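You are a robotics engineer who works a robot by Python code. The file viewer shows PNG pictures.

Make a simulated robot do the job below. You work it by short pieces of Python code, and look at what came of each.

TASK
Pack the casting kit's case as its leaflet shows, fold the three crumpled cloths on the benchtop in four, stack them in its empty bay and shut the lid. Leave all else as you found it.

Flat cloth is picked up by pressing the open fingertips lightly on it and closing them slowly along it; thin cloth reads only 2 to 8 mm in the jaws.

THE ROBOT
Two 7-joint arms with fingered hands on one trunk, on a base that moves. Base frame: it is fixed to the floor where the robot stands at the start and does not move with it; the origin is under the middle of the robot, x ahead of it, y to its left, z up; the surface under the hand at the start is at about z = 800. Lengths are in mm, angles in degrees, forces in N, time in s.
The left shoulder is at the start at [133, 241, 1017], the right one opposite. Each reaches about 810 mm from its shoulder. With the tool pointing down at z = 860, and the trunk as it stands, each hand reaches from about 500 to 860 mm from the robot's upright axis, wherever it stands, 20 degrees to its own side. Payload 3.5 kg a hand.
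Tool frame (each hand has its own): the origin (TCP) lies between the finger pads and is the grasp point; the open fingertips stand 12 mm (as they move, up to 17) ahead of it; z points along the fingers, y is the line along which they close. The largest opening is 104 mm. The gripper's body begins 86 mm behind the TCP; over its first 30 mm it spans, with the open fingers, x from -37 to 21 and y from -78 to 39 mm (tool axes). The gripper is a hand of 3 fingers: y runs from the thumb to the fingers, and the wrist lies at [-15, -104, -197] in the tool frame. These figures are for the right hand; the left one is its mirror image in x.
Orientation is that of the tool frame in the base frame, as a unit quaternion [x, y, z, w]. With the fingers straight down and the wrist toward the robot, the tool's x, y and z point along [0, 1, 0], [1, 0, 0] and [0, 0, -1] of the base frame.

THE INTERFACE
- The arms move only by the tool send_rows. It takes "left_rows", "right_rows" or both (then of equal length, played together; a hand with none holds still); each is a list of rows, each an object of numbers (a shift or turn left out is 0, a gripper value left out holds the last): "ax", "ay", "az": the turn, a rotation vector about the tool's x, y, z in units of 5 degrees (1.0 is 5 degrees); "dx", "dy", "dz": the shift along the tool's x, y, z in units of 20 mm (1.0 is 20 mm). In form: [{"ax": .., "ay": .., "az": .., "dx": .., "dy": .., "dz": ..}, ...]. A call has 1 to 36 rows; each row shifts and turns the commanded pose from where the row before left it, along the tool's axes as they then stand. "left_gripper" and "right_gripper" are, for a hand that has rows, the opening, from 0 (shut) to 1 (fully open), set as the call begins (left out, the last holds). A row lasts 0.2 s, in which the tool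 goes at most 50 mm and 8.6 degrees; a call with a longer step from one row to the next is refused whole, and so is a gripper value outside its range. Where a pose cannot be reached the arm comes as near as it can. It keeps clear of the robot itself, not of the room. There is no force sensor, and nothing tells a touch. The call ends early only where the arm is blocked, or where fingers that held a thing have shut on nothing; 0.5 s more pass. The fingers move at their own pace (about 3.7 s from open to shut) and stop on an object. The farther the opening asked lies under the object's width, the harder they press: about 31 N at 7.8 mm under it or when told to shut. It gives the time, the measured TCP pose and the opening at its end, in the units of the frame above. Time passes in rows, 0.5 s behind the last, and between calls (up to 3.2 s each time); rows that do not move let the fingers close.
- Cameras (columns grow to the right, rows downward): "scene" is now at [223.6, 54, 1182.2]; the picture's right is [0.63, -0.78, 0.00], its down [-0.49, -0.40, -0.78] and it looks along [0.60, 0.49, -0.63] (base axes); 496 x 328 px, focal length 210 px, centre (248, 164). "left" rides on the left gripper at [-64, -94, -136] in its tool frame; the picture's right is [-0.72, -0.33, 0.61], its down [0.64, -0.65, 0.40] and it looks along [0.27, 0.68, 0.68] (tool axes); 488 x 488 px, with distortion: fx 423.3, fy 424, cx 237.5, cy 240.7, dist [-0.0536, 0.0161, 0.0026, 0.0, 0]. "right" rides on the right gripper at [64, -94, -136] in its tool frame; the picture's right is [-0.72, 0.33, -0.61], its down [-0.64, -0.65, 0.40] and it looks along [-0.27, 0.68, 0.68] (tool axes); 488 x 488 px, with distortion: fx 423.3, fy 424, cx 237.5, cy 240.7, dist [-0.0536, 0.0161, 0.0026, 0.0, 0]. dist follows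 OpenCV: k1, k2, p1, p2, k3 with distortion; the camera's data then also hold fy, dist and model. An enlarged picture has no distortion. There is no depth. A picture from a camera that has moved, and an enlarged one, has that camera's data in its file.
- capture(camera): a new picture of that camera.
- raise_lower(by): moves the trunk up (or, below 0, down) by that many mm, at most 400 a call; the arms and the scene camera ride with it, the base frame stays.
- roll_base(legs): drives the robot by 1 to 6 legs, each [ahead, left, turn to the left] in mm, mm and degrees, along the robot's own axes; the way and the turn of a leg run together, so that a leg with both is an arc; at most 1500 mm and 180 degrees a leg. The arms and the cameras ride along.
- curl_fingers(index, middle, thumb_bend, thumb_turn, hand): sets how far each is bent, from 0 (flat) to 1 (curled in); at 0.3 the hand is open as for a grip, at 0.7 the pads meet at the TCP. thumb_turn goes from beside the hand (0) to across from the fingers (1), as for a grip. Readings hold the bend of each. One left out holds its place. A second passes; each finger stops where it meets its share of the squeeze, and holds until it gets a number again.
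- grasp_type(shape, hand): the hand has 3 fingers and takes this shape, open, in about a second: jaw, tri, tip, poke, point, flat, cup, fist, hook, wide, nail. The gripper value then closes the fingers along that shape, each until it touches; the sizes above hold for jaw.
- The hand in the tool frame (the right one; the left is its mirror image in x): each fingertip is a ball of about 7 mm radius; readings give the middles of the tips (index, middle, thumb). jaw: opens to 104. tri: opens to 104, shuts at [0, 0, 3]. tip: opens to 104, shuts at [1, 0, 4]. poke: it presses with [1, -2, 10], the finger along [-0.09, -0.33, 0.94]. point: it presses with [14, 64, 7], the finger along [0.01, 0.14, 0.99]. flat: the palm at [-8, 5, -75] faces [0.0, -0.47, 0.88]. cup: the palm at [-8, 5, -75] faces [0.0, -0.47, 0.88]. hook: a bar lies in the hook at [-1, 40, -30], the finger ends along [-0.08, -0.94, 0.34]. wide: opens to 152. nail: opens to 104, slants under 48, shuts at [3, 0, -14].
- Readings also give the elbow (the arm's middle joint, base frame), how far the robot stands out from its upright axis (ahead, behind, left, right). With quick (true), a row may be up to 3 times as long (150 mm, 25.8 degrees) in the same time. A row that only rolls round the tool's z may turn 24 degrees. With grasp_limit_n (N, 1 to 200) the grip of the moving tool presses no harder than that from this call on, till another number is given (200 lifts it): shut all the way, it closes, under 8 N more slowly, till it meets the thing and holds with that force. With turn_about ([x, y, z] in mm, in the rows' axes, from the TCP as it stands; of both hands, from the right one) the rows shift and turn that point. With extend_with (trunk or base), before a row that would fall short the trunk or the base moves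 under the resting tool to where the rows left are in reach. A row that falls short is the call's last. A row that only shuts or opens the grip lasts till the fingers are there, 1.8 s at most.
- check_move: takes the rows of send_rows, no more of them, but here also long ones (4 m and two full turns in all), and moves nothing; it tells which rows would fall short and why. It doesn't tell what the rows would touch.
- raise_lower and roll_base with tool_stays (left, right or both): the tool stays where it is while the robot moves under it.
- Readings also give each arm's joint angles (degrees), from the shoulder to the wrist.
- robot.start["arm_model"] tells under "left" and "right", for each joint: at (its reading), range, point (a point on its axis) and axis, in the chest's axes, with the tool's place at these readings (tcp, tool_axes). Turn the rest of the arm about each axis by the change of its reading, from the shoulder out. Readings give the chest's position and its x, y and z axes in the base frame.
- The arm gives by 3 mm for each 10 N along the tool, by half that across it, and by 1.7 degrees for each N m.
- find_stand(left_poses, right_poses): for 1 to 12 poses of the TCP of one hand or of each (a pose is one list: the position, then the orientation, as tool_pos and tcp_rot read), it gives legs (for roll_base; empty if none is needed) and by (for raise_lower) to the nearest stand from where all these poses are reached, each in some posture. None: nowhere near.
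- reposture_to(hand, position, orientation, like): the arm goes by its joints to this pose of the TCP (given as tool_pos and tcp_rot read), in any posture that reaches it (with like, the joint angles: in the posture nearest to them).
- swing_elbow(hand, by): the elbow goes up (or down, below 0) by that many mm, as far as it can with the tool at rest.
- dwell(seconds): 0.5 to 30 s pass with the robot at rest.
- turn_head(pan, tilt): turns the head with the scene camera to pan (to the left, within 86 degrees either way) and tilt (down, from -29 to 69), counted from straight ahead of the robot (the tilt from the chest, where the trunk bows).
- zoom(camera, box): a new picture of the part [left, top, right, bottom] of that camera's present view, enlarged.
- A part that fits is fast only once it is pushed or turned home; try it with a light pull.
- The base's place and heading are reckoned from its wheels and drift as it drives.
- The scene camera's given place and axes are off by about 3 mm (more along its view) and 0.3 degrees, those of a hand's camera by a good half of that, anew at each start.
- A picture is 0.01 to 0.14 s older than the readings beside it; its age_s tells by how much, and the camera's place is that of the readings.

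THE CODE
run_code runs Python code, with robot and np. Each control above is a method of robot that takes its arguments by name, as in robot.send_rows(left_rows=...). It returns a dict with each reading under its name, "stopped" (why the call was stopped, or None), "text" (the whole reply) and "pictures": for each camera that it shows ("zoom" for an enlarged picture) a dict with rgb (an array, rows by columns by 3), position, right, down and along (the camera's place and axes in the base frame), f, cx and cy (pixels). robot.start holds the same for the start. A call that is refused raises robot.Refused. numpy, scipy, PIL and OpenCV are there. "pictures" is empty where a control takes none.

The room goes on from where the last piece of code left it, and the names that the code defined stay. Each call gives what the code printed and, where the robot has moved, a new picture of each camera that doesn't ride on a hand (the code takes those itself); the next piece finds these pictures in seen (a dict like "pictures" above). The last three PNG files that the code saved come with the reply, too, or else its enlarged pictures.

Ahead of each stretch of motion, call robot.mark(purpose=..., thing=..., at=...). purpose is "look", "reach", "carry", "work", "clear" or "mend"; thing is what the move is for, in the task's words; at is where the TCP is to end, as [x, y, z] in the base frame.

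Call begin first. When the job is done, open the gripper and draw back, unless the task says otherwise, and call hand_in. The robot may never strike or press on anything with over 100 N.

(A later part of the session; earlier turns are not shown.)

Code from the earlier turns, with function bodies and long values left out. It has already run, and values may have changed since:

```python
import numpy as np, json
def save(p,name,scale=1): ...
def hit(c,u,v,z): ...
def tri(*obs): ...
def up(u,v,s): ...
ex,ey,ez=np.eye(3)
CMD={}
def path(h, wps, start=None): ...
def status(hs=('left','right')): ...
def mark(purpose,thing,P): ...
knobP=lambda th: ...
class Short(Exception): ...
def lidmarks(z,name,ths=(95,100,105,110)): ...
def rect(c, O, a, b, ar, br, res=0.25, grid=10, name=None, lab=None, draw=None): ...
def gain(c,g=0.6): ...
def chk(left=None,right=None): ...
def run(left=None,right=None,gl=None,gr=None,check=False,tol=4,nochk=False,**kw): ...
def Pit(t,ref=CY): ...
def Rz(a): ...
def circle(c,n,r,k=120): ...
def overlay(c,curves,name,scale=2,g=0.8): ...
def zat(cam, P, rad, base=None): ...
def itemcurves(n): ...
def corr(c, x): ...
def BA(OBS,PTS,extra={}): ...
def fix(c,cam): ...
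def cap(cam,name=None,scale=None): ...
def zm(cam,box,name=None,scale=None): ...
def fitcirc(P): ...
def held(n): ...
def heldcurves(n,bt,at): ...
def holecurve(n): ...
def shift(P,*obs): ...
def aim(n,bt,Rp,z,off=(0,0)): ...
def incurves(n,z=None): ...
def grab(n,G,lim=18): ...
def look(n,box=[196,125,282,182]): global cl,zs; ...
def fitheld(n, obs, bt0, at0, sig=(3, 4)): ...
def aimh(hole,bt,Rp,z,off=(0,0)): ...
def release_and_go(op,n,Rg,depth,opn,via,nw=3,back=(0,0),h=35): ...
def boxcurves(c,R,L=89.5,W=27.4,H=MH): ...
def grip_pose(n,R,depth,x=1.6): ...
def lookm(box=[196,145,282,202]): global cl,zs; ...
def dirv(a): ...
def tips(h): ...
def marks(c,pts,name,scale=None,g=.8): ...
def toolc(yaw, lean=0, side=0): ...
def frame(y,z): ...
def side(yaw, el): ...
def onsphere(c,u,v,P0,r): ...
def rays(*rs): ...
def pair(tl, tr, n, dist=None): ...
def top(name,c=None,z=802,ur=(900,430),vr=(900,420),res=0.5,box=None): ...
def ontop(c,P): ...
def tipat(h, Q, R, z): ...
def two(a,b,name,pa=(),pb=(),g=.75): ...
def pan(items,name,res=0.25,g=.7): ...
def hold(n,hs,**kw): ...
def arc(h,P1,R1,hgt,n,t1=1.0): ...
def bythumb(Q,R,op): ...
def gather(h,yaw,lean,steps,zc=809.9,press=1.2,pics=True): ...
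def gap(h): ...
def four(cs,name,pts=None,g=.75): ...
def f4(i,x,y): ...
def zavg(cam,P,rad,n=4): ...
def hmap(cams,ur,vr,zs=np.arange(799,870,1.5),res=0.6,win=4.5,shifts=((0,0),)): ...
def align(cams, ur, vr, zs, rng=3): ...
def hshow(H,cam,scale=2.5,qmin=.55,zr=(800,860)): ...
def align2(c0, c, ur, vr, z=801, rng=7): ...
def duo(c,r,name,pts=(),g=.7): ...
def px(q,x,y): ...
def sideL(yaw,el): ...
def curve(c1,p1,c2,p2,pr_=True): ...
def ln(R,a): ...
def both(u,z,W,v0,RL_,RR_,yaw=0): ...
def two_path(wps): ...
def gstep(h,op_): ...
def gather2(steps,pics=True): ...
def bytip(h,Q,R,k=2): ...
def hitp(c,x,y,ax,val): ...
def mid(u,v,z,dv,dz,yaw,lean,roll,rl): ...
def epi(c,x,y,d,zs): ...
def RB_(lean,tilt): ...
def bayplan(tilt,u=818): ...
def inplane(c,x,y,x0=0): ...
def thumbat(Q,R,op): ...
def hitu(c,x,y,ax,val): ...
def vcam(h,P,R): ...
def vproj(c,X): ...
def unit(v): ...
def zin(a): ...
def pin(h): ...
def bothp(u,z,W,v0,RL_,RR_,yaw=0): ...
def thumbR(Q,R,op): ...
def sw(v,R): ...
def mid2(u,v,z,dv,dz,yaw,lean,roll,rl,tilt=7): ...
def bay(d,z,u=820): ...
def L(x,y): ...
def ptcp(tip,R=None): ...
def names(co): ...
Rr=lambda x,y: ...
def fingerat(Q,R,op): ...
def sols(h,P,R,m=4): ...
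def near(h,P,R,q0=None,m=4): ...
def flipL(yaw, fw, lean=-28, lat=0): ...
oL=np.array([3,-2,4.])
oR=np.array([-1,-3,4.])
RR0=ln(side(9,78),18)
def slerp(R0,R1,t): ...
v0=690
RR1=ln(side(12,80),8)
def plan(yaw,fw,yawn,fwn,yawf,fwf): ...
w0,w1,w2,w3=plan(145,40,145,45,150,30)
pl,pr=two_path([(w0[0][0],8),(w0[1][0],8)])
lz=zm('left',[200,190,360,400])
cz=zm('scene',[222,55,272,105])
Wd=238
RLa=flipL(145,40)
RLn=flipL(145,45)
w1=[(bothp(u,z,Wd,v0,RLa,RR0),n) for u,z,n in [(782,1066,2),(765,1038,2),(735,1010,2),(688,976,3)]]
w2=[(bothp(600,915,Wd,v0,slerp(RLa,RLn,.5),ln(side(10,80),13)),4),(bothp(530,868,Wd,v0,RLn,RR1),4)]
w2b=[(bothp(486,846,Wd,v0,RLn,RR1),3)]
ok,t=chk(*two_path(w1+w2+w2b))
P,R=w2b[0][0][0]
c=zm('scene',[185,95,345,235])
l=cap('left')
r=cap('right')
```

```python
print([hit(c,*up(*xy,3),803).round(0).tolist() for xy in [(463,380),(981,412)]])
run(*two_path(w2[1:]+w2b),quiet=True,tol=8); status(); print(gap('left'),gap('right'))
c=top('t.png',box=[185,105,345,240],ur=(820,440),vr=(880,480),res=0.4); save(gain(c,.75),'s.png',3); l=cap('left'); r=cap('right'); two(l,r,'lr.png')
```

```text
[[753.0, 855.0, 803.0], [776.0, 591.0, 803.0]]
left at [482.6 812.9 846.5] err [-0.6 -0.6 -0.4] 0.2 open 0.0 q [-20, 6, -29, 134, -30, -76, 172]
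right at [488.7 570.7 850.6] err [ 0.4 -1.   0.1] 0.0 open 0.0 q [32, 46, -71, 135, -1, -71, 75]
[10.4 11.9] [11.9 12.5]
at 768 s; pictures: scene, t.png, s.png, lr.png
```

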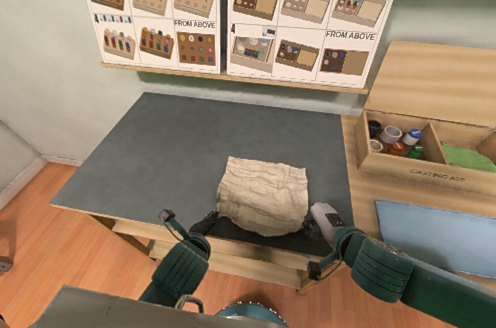

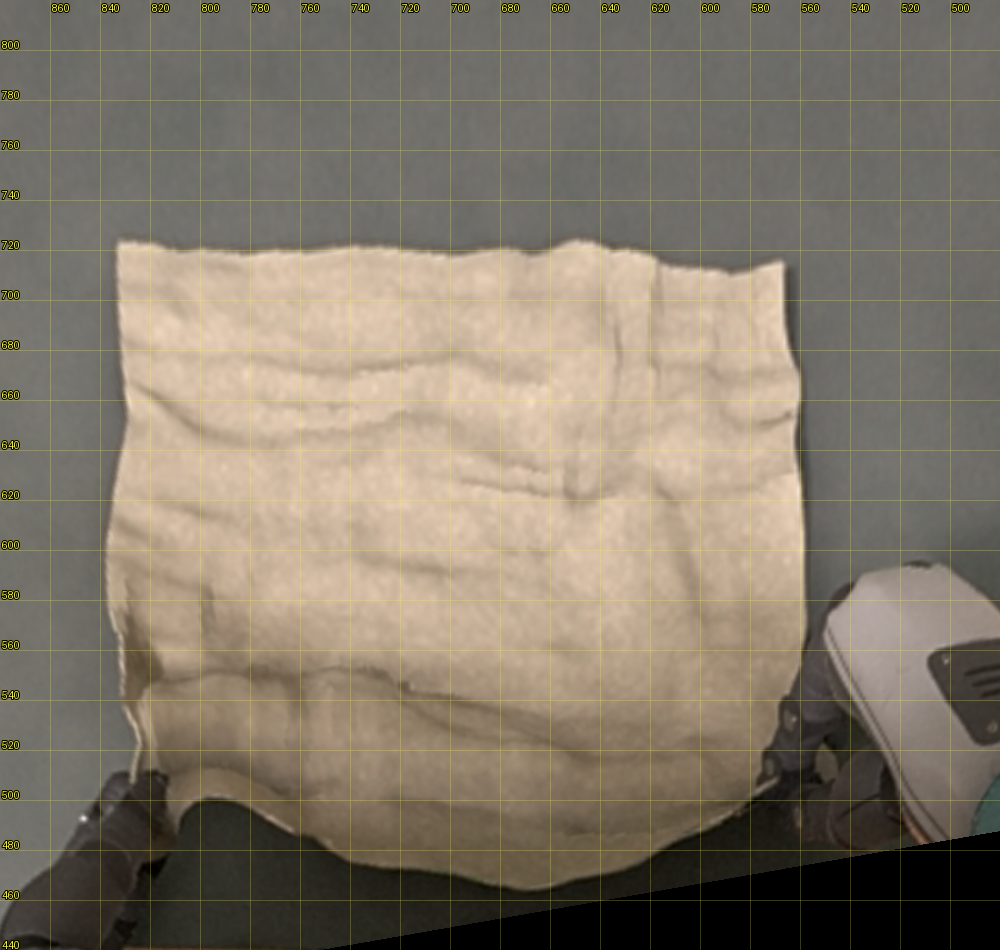

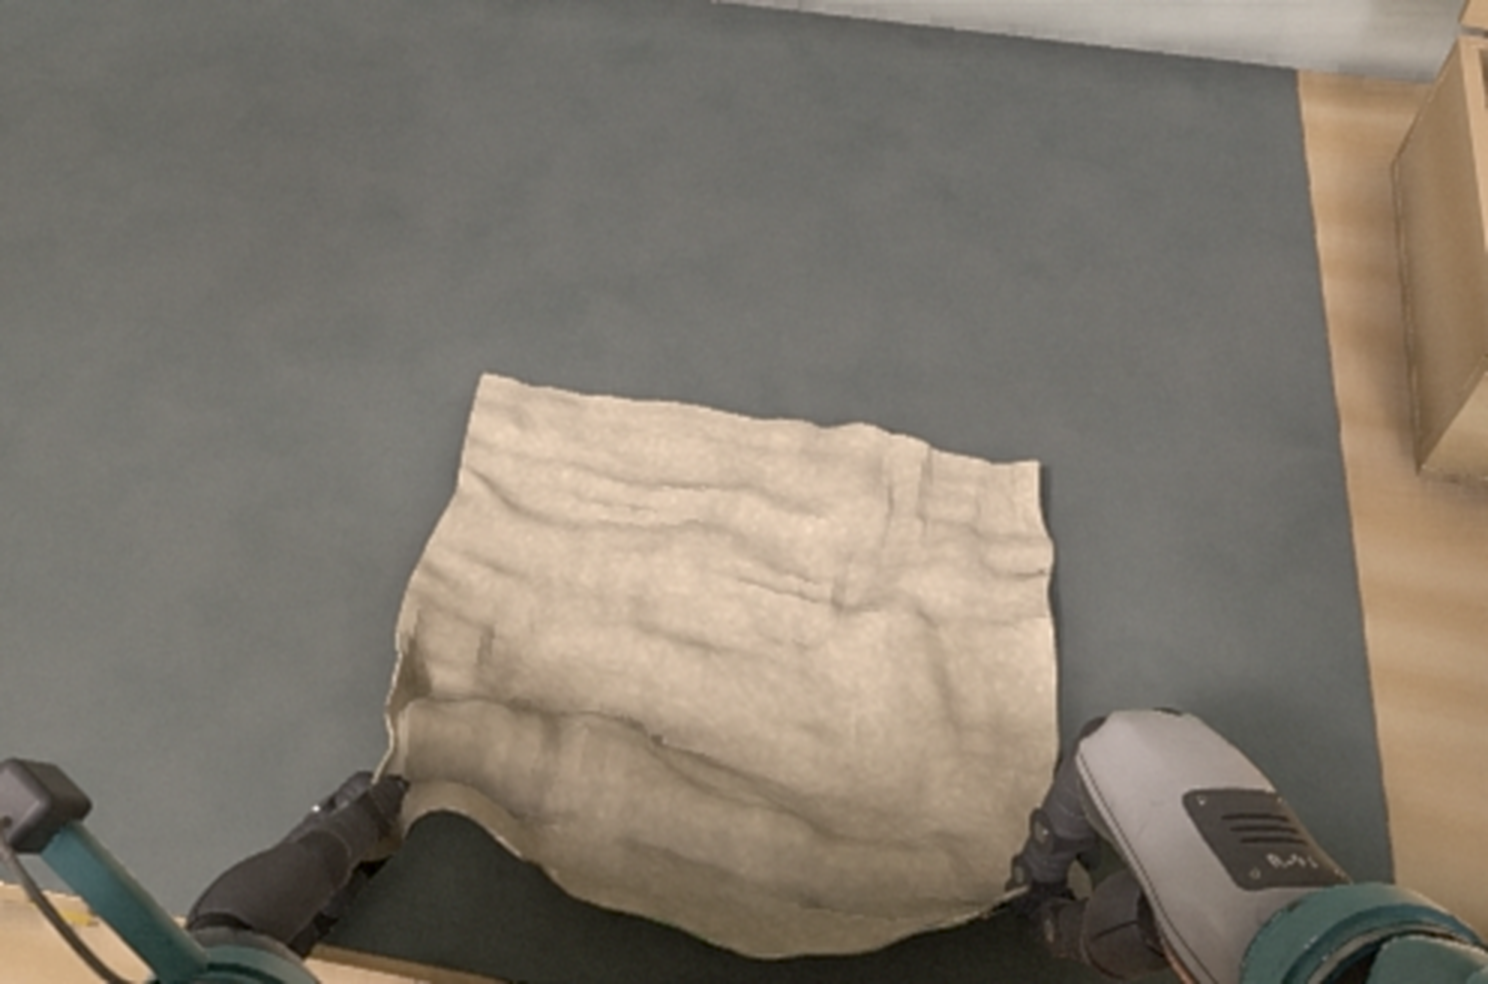

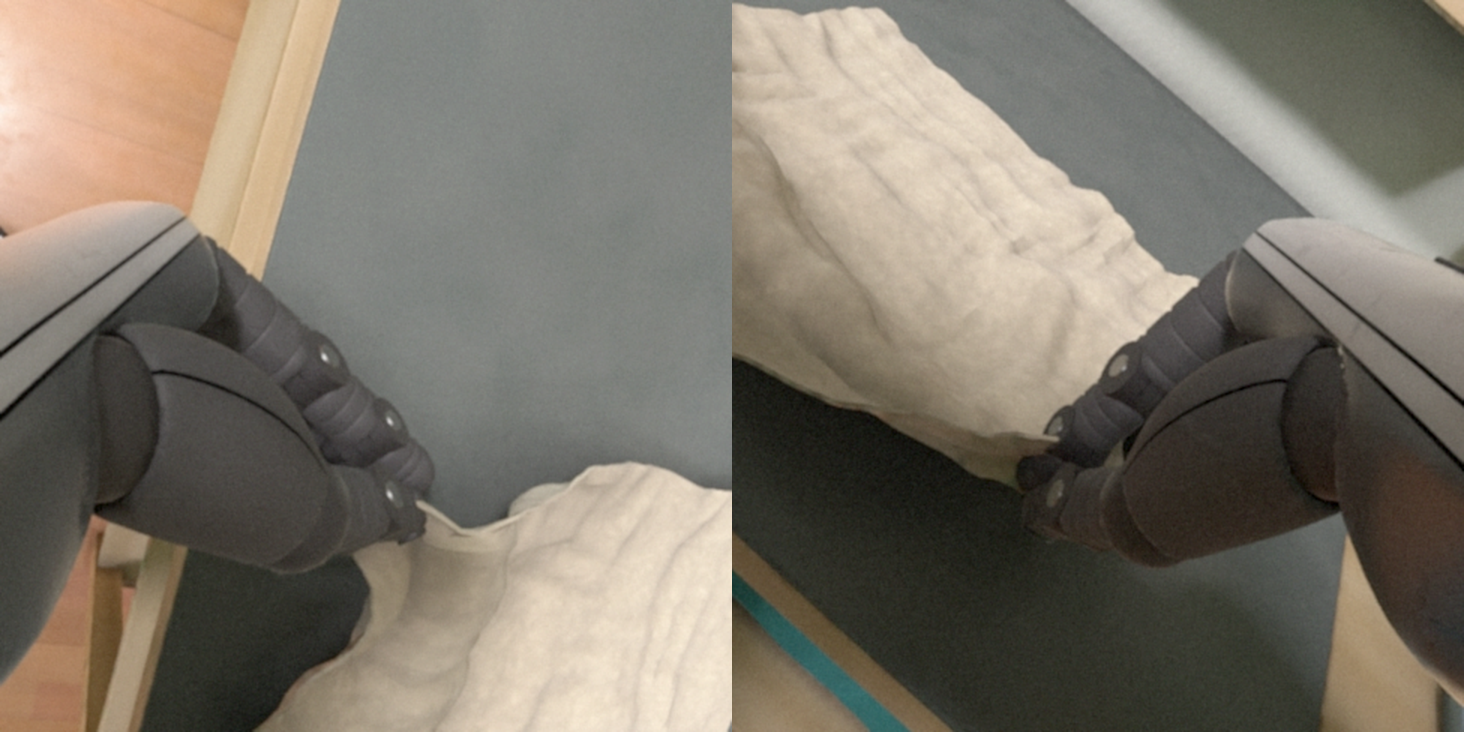

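```python
QA=np.array([660,816,822.]); QB=np.array([676,580,820.]); RRf=ln(side(10,84),-8)
def arcL(T,R1,hgt,n,p=2):
    P0,R0=CMD['left']; out=[]
    for t in np.arange(1,n+1)/n: out.append((P0+(T-P0)*t+ez*hgt*np.sin(np.pi*t),slerp(R0,R1,t**p)))
    return out
for yaw,fw,p in [(155,0,2),(150,0,2),(150,5,2),(150,10,2),(150,10,3),(145,10,2),(150,20,2),(150,30,2)]:
    RLf=flipL(yaw,fw); TA=QA-RLf@oL; TB=QB-RRf@oR
    pl=arcL(TA,RLf,62,14,p); pr=arc('right',TB,RRf,62,14)
    ok,t=chk(pl,pr); print(yaw,fw,p,RLf[:,2].round(2),t[:220])
    if ok: break
```

```text
155 0 2 [ 0.43 -0.2  -0.88] 14 rows: left hand would fall short: row 12, 13, 14 (row 12: the arm would meet the robot's body; short by 17.0 mm and 5.0 degrees; another posture of the arm reaches the last pose; with extend_with the robot looks for a
150 0 2 [ 0.41 -0.23 -0.88] 14 rows: left hand would fall short: row 12, 13, 14 (row 12: the arm would meet the robot's body; short by 15.0 mm and 4.0 degrees; another posture of the arm reaches the last pose; with extend_with the robot looks for a
150 5 2 [ 0.48 -0.23 -0.84] 14 rows: every row is in reach
at 768 s; pictures: scene
```

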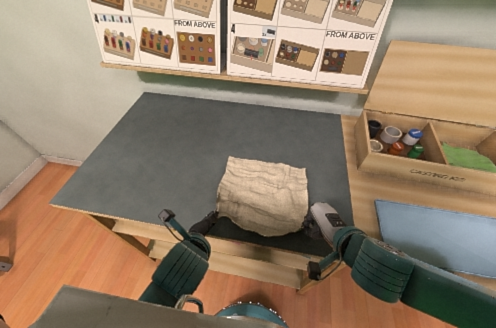

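```python
RLf=flipL(148,10); TA=QA-RLf@oL
pl=arcL(TA,RLf,62,14,2); pr=arc('right',TB,RRf,62,14)
mark('work','white cloth',TB)
run(pl,pr,quiet=True); print(gap('left'),gap('right'),tips('left').round(0)); status()
c1=top('t.png',box=[195,120,335,225],ur=(780,500),vr=(880,520),res=0.3)
two(zat('left',QA,70),zat('right',QB,70),'lr.png')
```

```text
[10.4 12.1] [10.4 12. ] [[662. 824. 822.]
 [653. 809. 819.]
 [663. 814. 824.]]
left at [657.9 819.1 824.4] err [-0.2 -1.4  0.1] 0.1 open 0.0 q [35, -1, -19, 84, 3, -110, 166]
right at [679.8 580.8 824.6] err [ 0.4 -0.5  1. ] 0.3 open 0.0 q [57, 24, -66, 83, 38, -65, 46]
at 772 s; pictures: scene, t.png, lr.png
```

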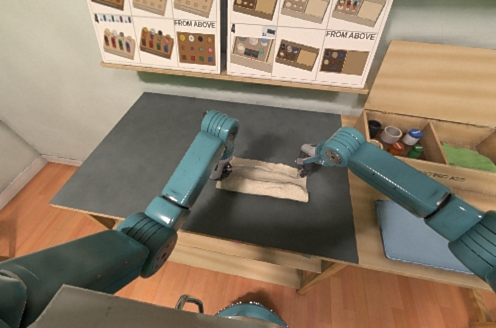

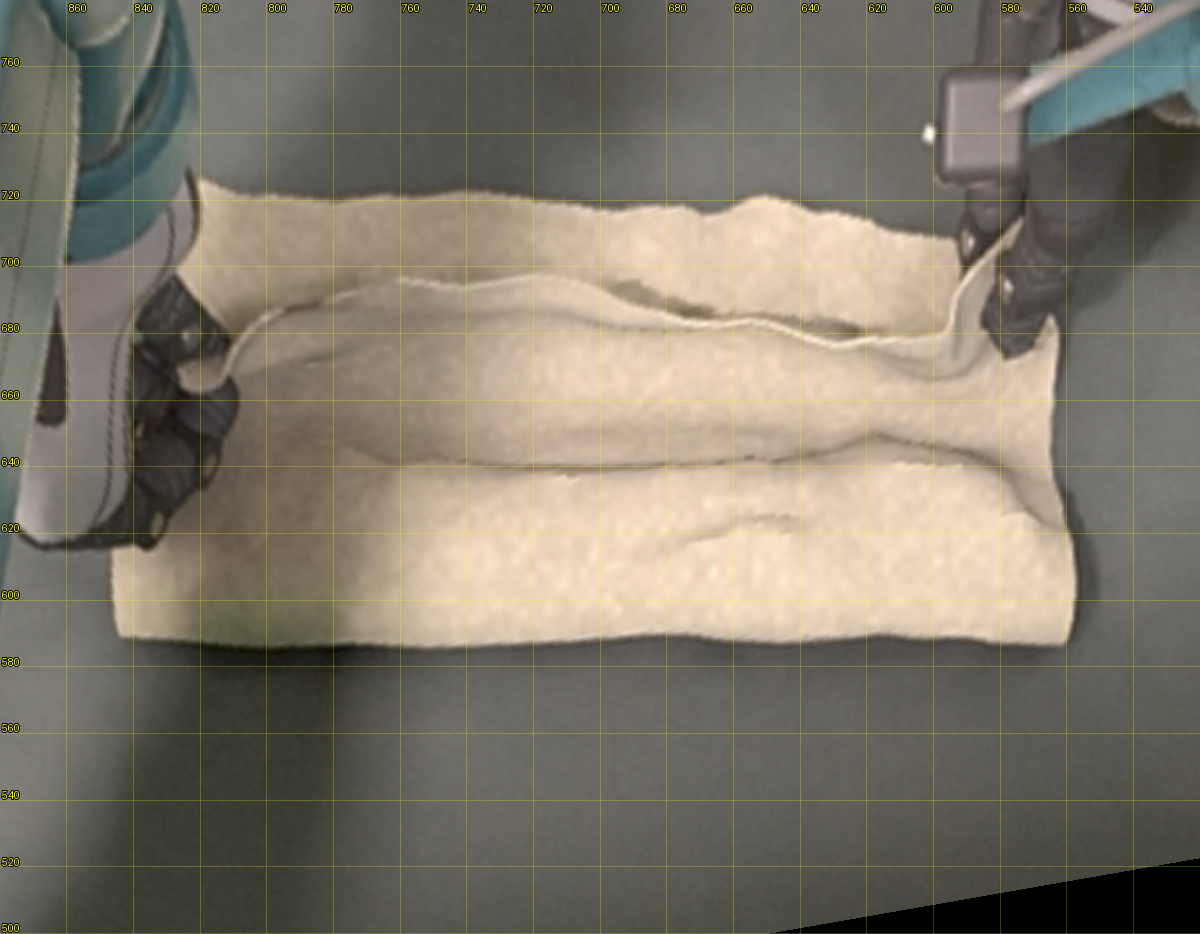

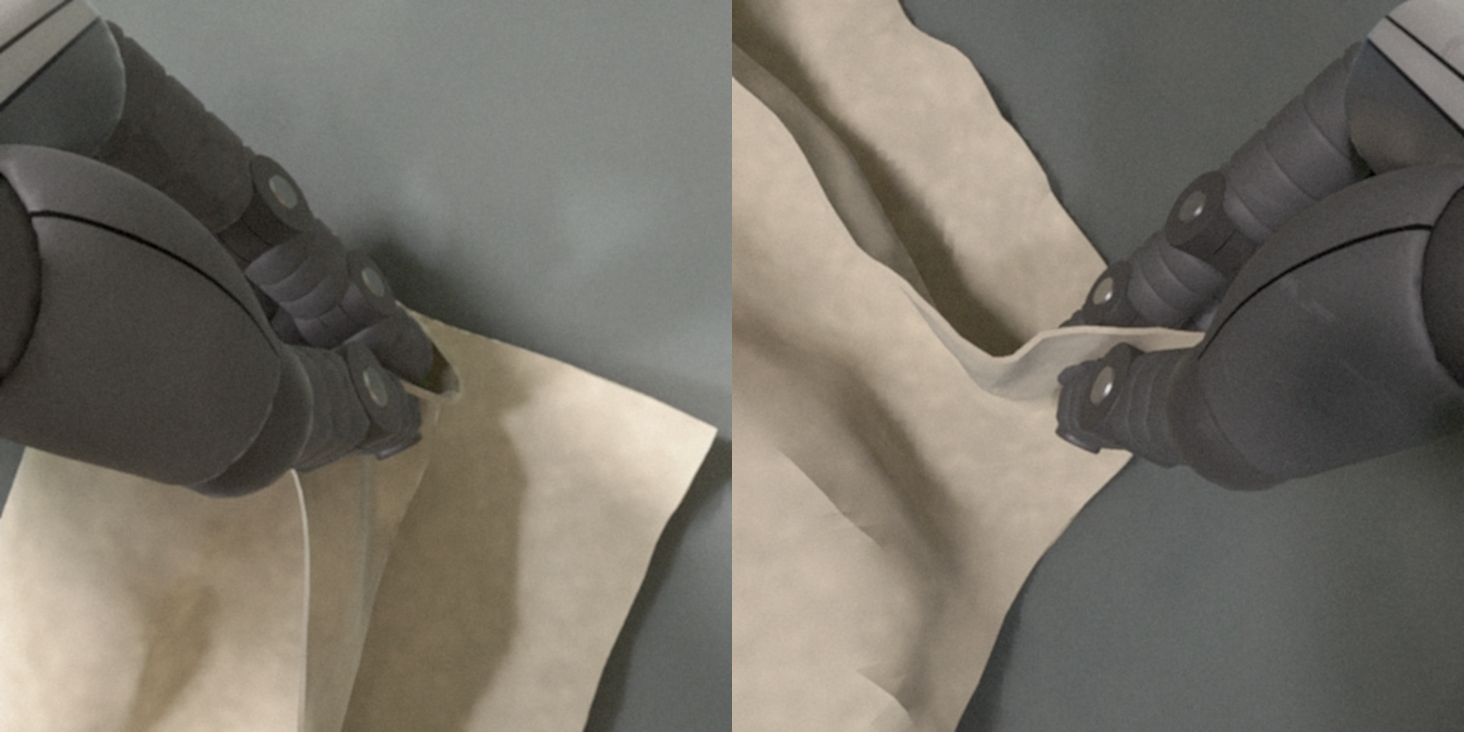

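```python
PL,RL=CMD['left']; PR,RR=CMD['right']
pl=path('left',[(PL+[10,-3,3],RL,40,3),(PL+[36,0,2],RL,9,3),(PL+[44,3,6],RL,9,1),(PL+[45,5,45],RL,20,2)])
pr=path('right',[(PR+[8,0,2],RR,40,4),(PR+[22,-3,6],RR,8,2),(PR+[32,-6,16],RR,14,1),(PR+[32,-6,50],RR,20,2)])
ok,t=chk(pl,pr); print(t[:200])
mark('clear','white cloth',pr[-1][0])
run(pl,pr,gl=26,gr=26,quiet=True); print(tips('left').round(0),tips('right').round(0))
c1=top('t.png',box=[195,120,335,225],ur=(780,500),vr=(880,520),res=0.3)
two(zat('left',[690,815,806],80),zat('right',[680,590,806],80),'lr.png')
```

```text
10 rows: every row is in reach
[[695. 838. 854.]
 [685. 824. 852.]
 [718. 814. 880.]] [[730. 585. 869.]
 [734. 568. 867.]
 [691. 572. 874.]]
at 775 s; pictures: scene, t.png, lr.png
```

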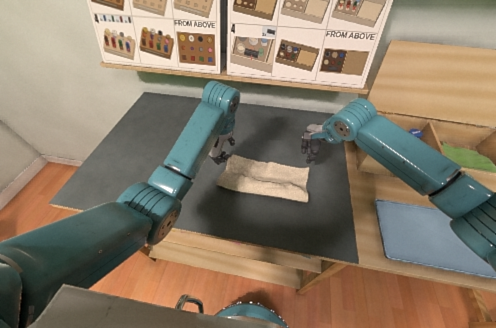

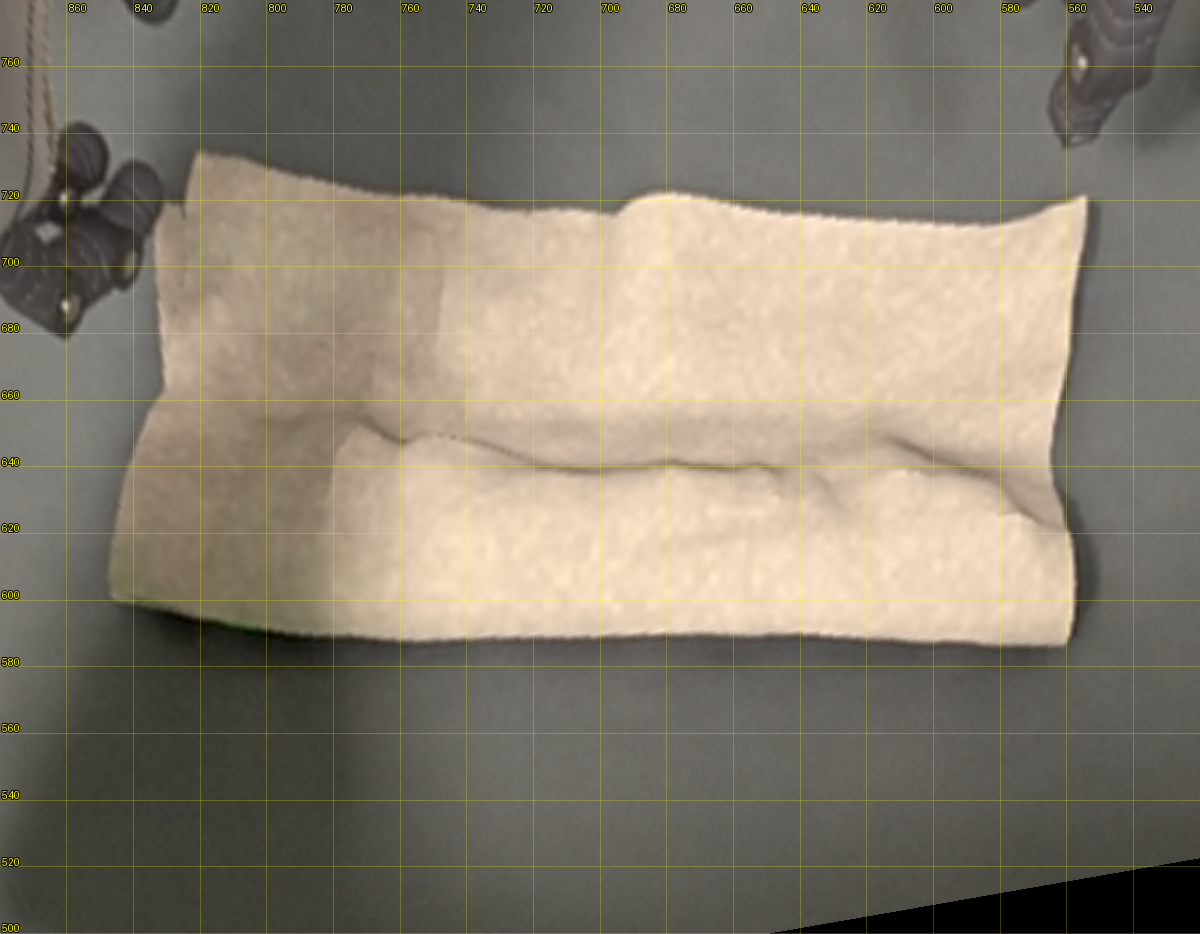

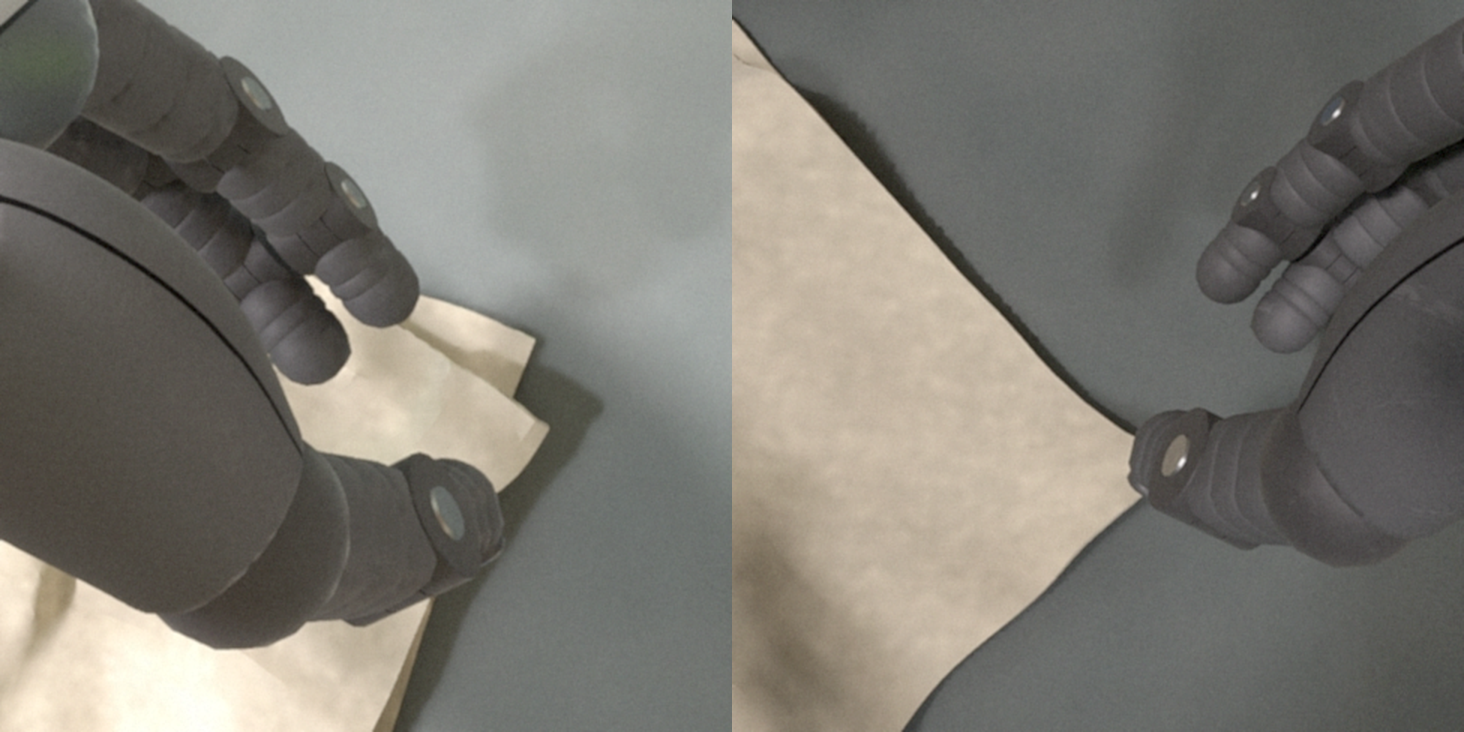

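```python
rz=zat('right',[712,660,806],75); cz=zat('scene',[712,680,806],75); duo(cz,rz,'d.png',g=.9)
pan([(cz,805,(760,600),(740,660)),(rz,805,(760,600),(740,660))],'p.png',res=0.2,g=.9)
lz=zat('left',[712,760,806],80); save(gain(lz,.9),'l.png',2)
```

```text
at 775 s; pictures: d.png, p.png, l.png
```

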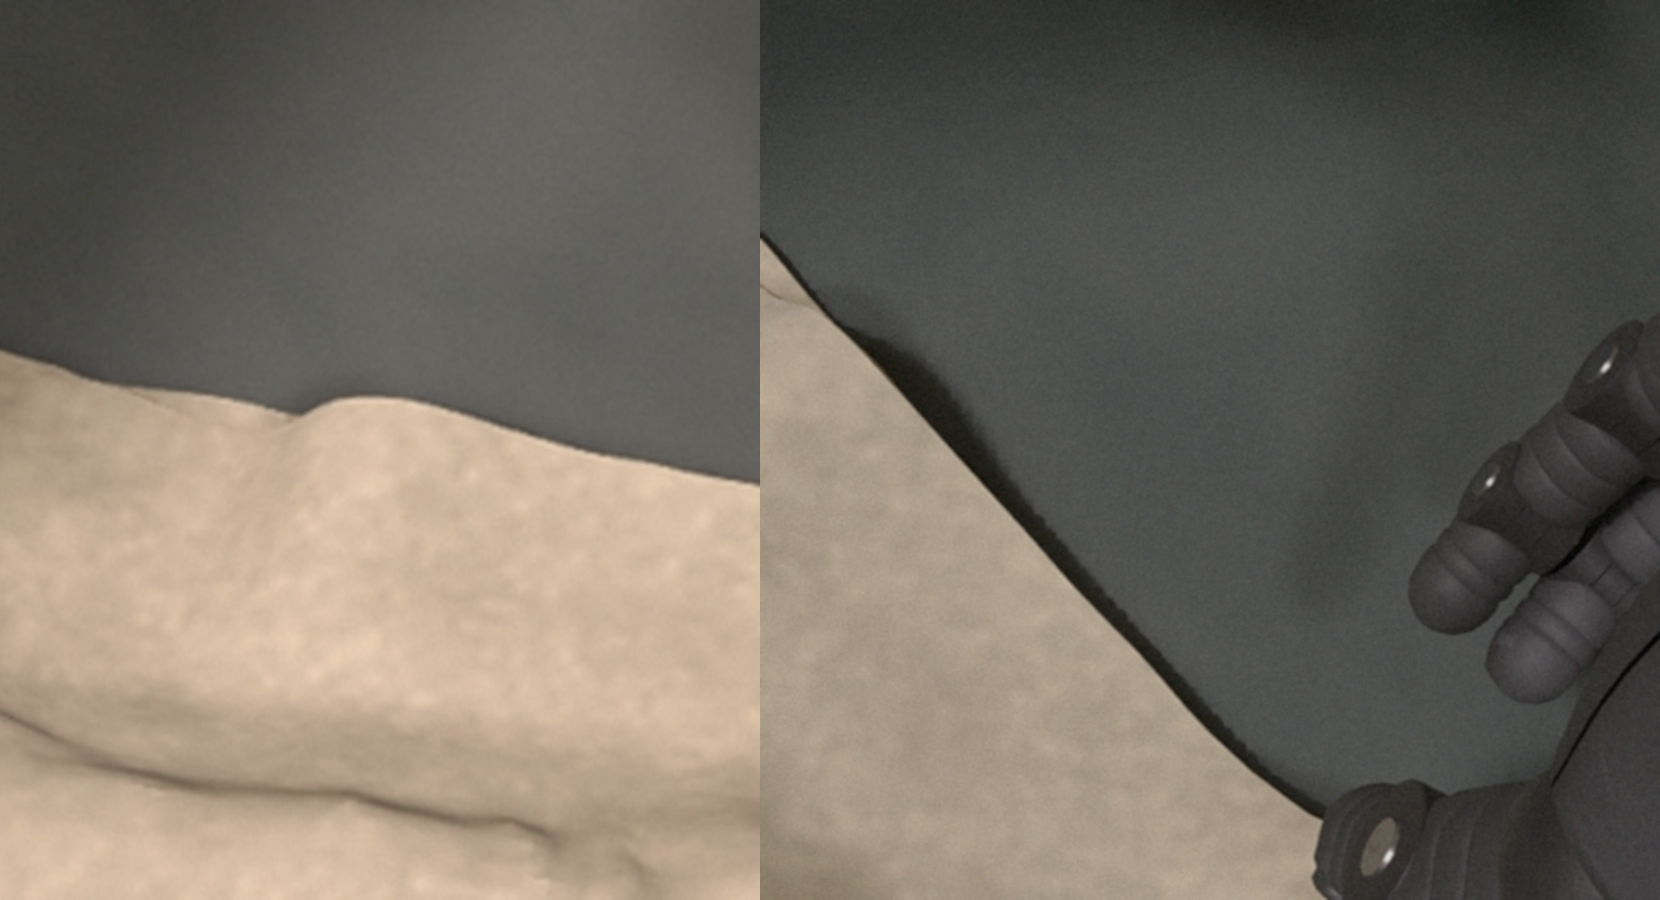

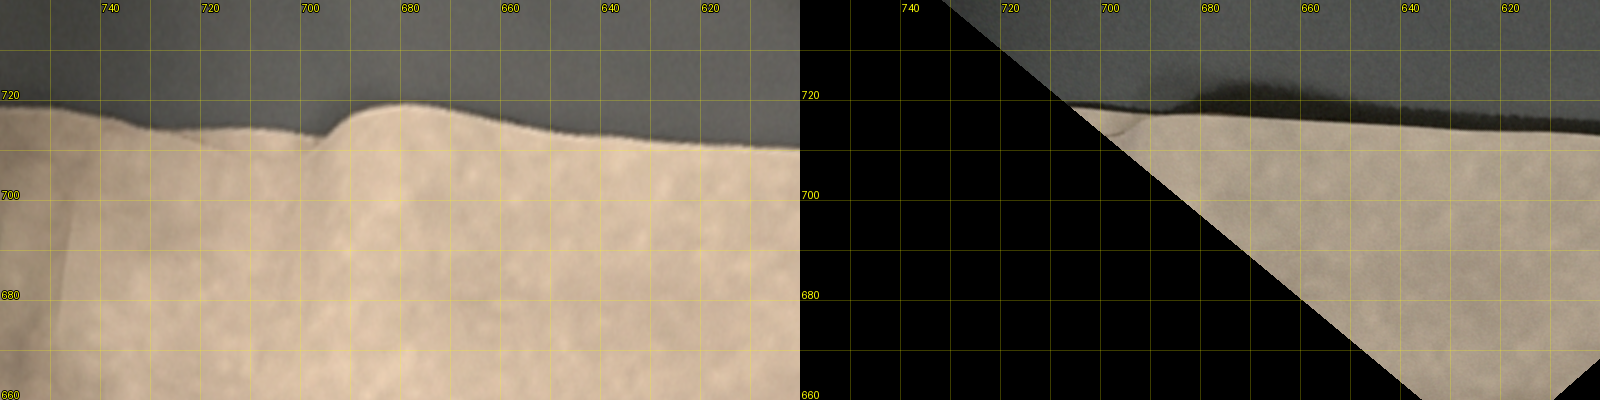

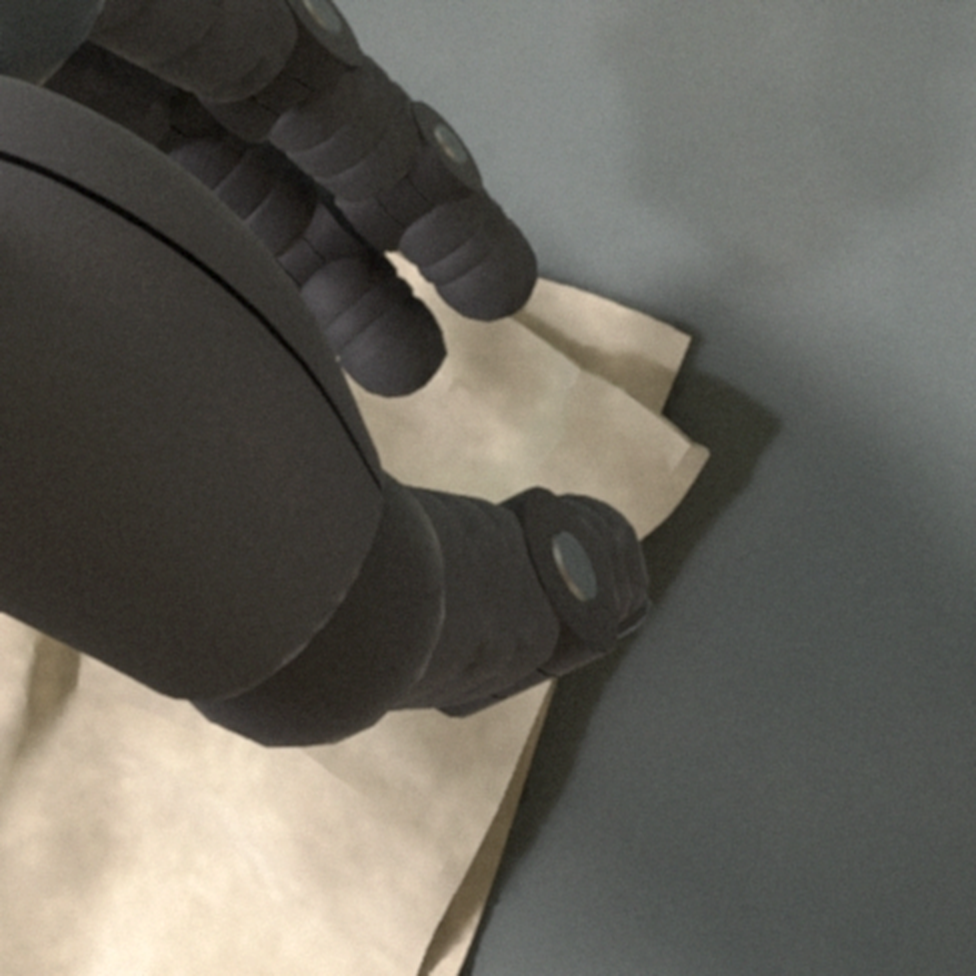

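```python
RLp=flipL(146,12); RRp=toolc(45,6,-3)
midL=np.array([10.6,6.5,4.4])
A0=np.array([704,790,810.8])-RLp@midL
pl=path('left',[(A0+[0,3,26],RLp,99,6),(A0+[0,0,7],RLp,99,3),(A0+[0,0,3],RLp,99,2)])
pr=path('right',[(thumbR((730,648,835),RRp,26),RRp,99,5),(thumbR((730,652,812),RRp,26),RRp,99,2),(thumbR((708,653,812),RRp,26),RRp,99,4)])
ok,t=chk(pl,pr+path('right',[(thumbR((706,697,809),RRp,26),RRp,10)],pr[-1])); print(t[:200])
mark('work','white cloth',thumbR((705,697,809),RRp,26))
run(pl,pr,gl=0,gr=26,quiet=True,grasp_limit_n=20); print(tips('left').round(1),tips('right').round(1))
r=zat('right',[708,655,806],45); c=zat('scene',[708,655,806],45); duo(c,r,'d.png',g=.9)
```

```text
16 rows: every row is in reach
[[713.4 801.3 816.6]
 [705.  786.8 817.4]
 [715.3 792.1 822.1]] [[733.1 685.8 814.9]
 [745.7 674.2 816. ]
 [708.5 653.1 811.8]]
at 777 s; pictures: scene, d.png
```

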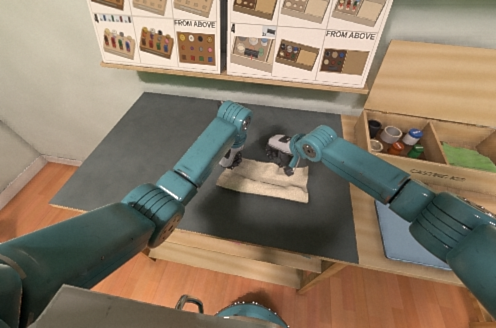

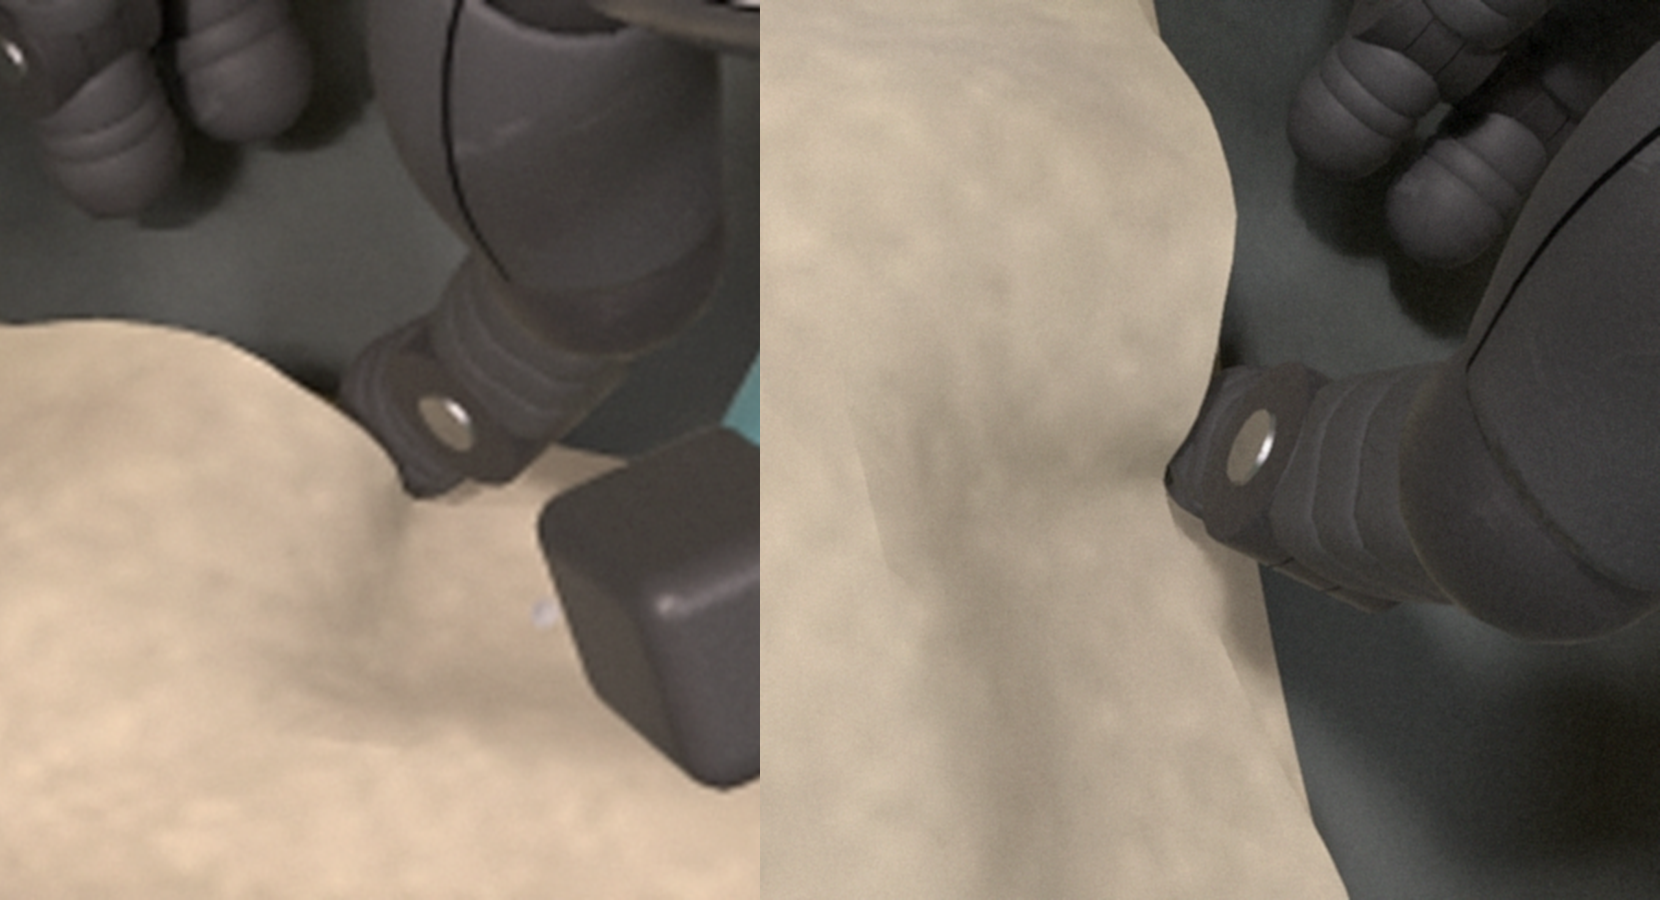

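```python
A1=CMD['left'][0]+[-4,0,-6.6]
B0=thumbR((706.5,653.5,808.8),RRp,26); B1=thumbR((702,696,808.8),RRp,26)
pl=path('left',[(A1,RLp,99,2)])
pr=path('right',[(B0+[0,0,2],RRp,99,1),(B0,RRp,99,1),(B0,RRp,99,1),(B0+(B1-B0)*.5,RRp,4.3)])
try: run(pl,pr,quiet=True,tol=7)
except Short as e: print(e)
print(tips('left').round(1),tips('right').round(1))
r=zat('right',[690,700,815],80); l=zat('left',[700,720,815],90); two(l,r,'lr.png',g=.9)
c1=top('t.png',box=[195,120,335,225],ur=(780,500),vr=(880,520),res=0.3)
```

```text
[[709.7 800.1 811.7]
 [702.2 786.9 811.5]
 [708.7 793.3 817. ]] [[729.9 707.2 812.7]
 [742.5 695.7 813.8]
 [705.6 672.1 810.4]]
at 782 s; pictures: scene, lr.png, t.png
```

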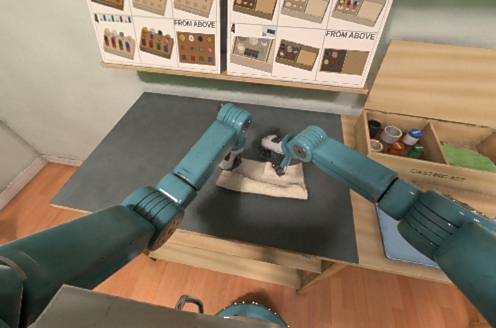

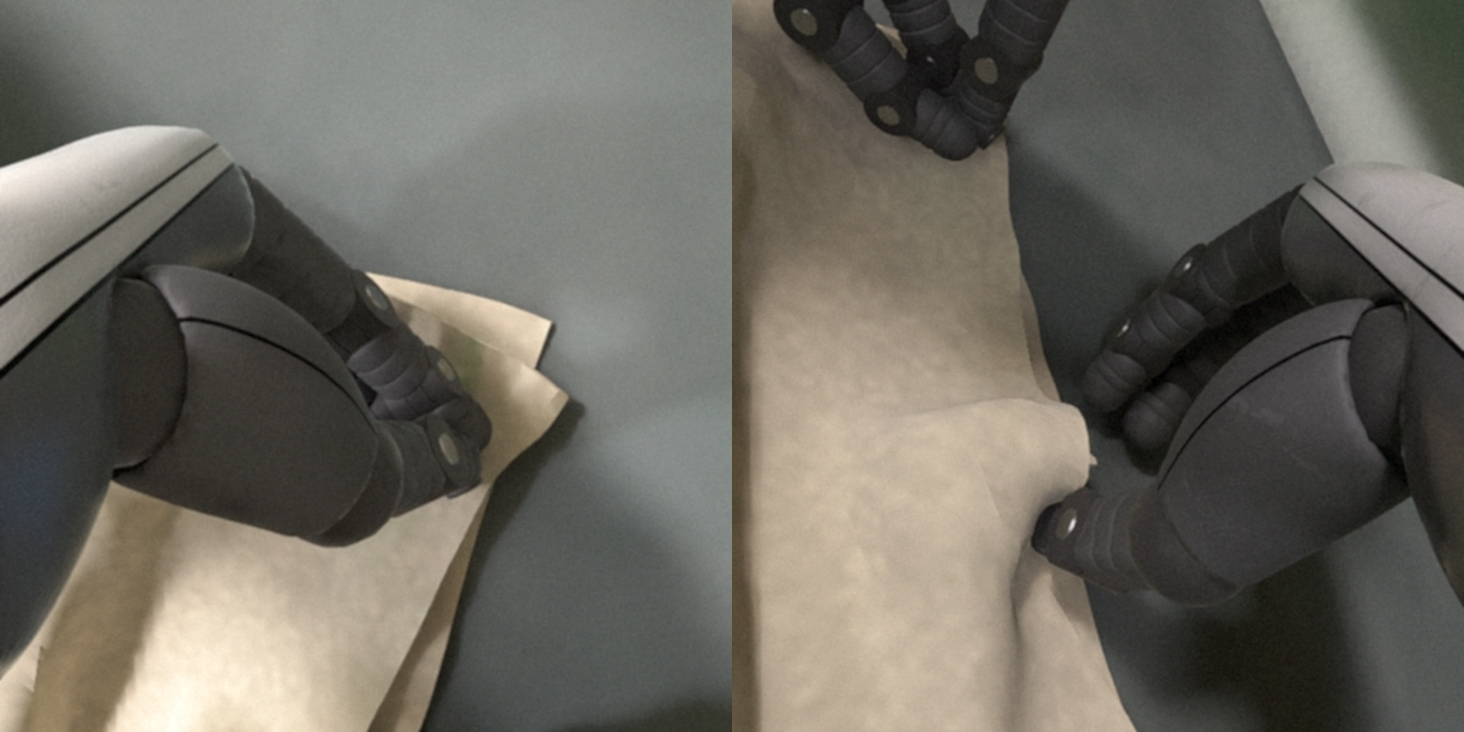

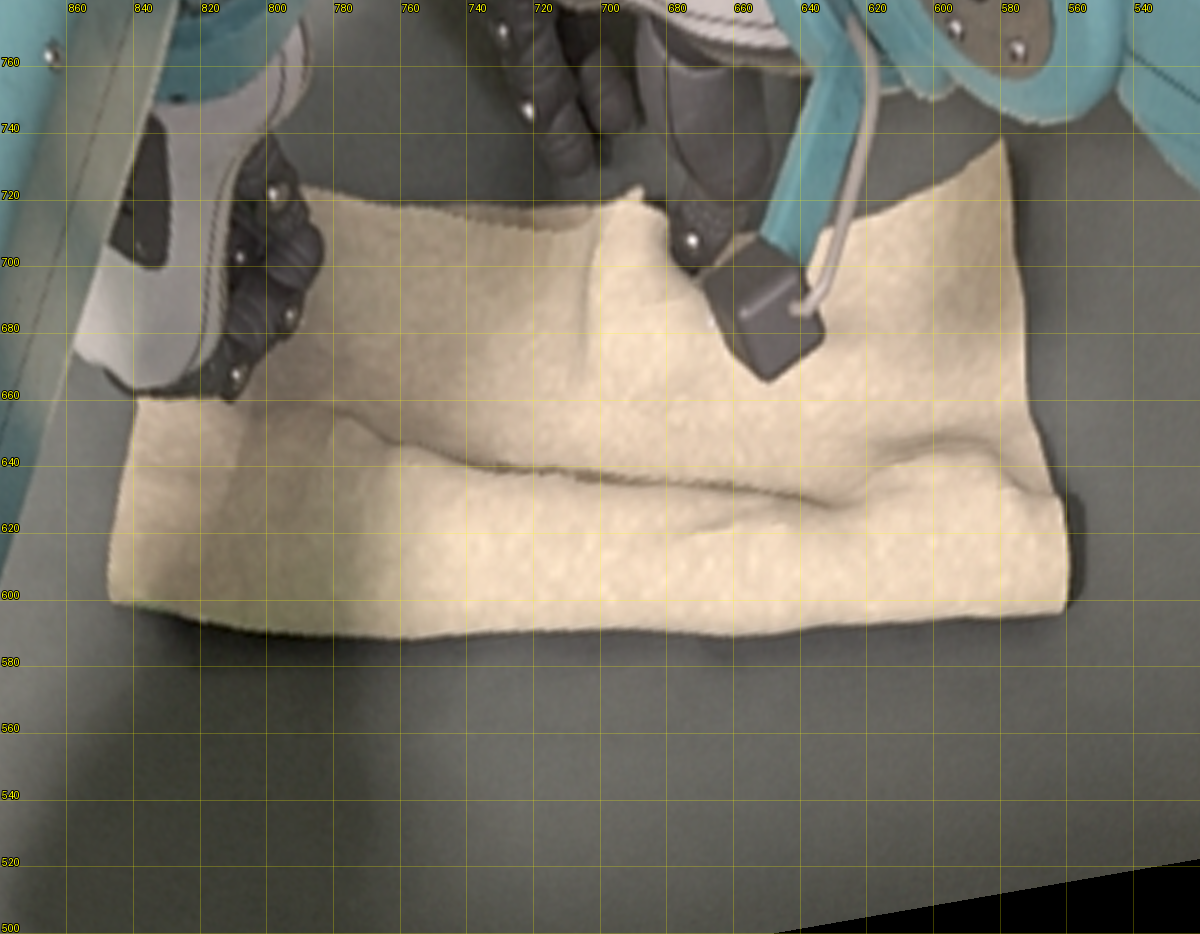

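```python
B1=thumbR((700,700,808.8),RRp,26)
try: run(None,path('right',[(B1,RRp,4.5)]),quiet=True,tol=7)
except Short as e: print(e)
print(tips('left').round(1),tips('right').round(1))
r=zat('right',[695,712,820],70); c=zat('scene',[695,712,820],70); duo(c,r,'lr.png',g=.9)
c1=top('t.png',box=[195,120,335,225],ur=(780,500),vr=(880,520),res=0.3)
```

```text
[[709.7 800.  811.8]
 [702.1 786.8 811.6]
 [708.7 793.2 817.1]] [[725.2 731.8 812.8]
 [737.9 720.3 813.9]
 [701.3 698.6 810.2]]
at 790 s; pictures: scene, lr.png, t.png
```

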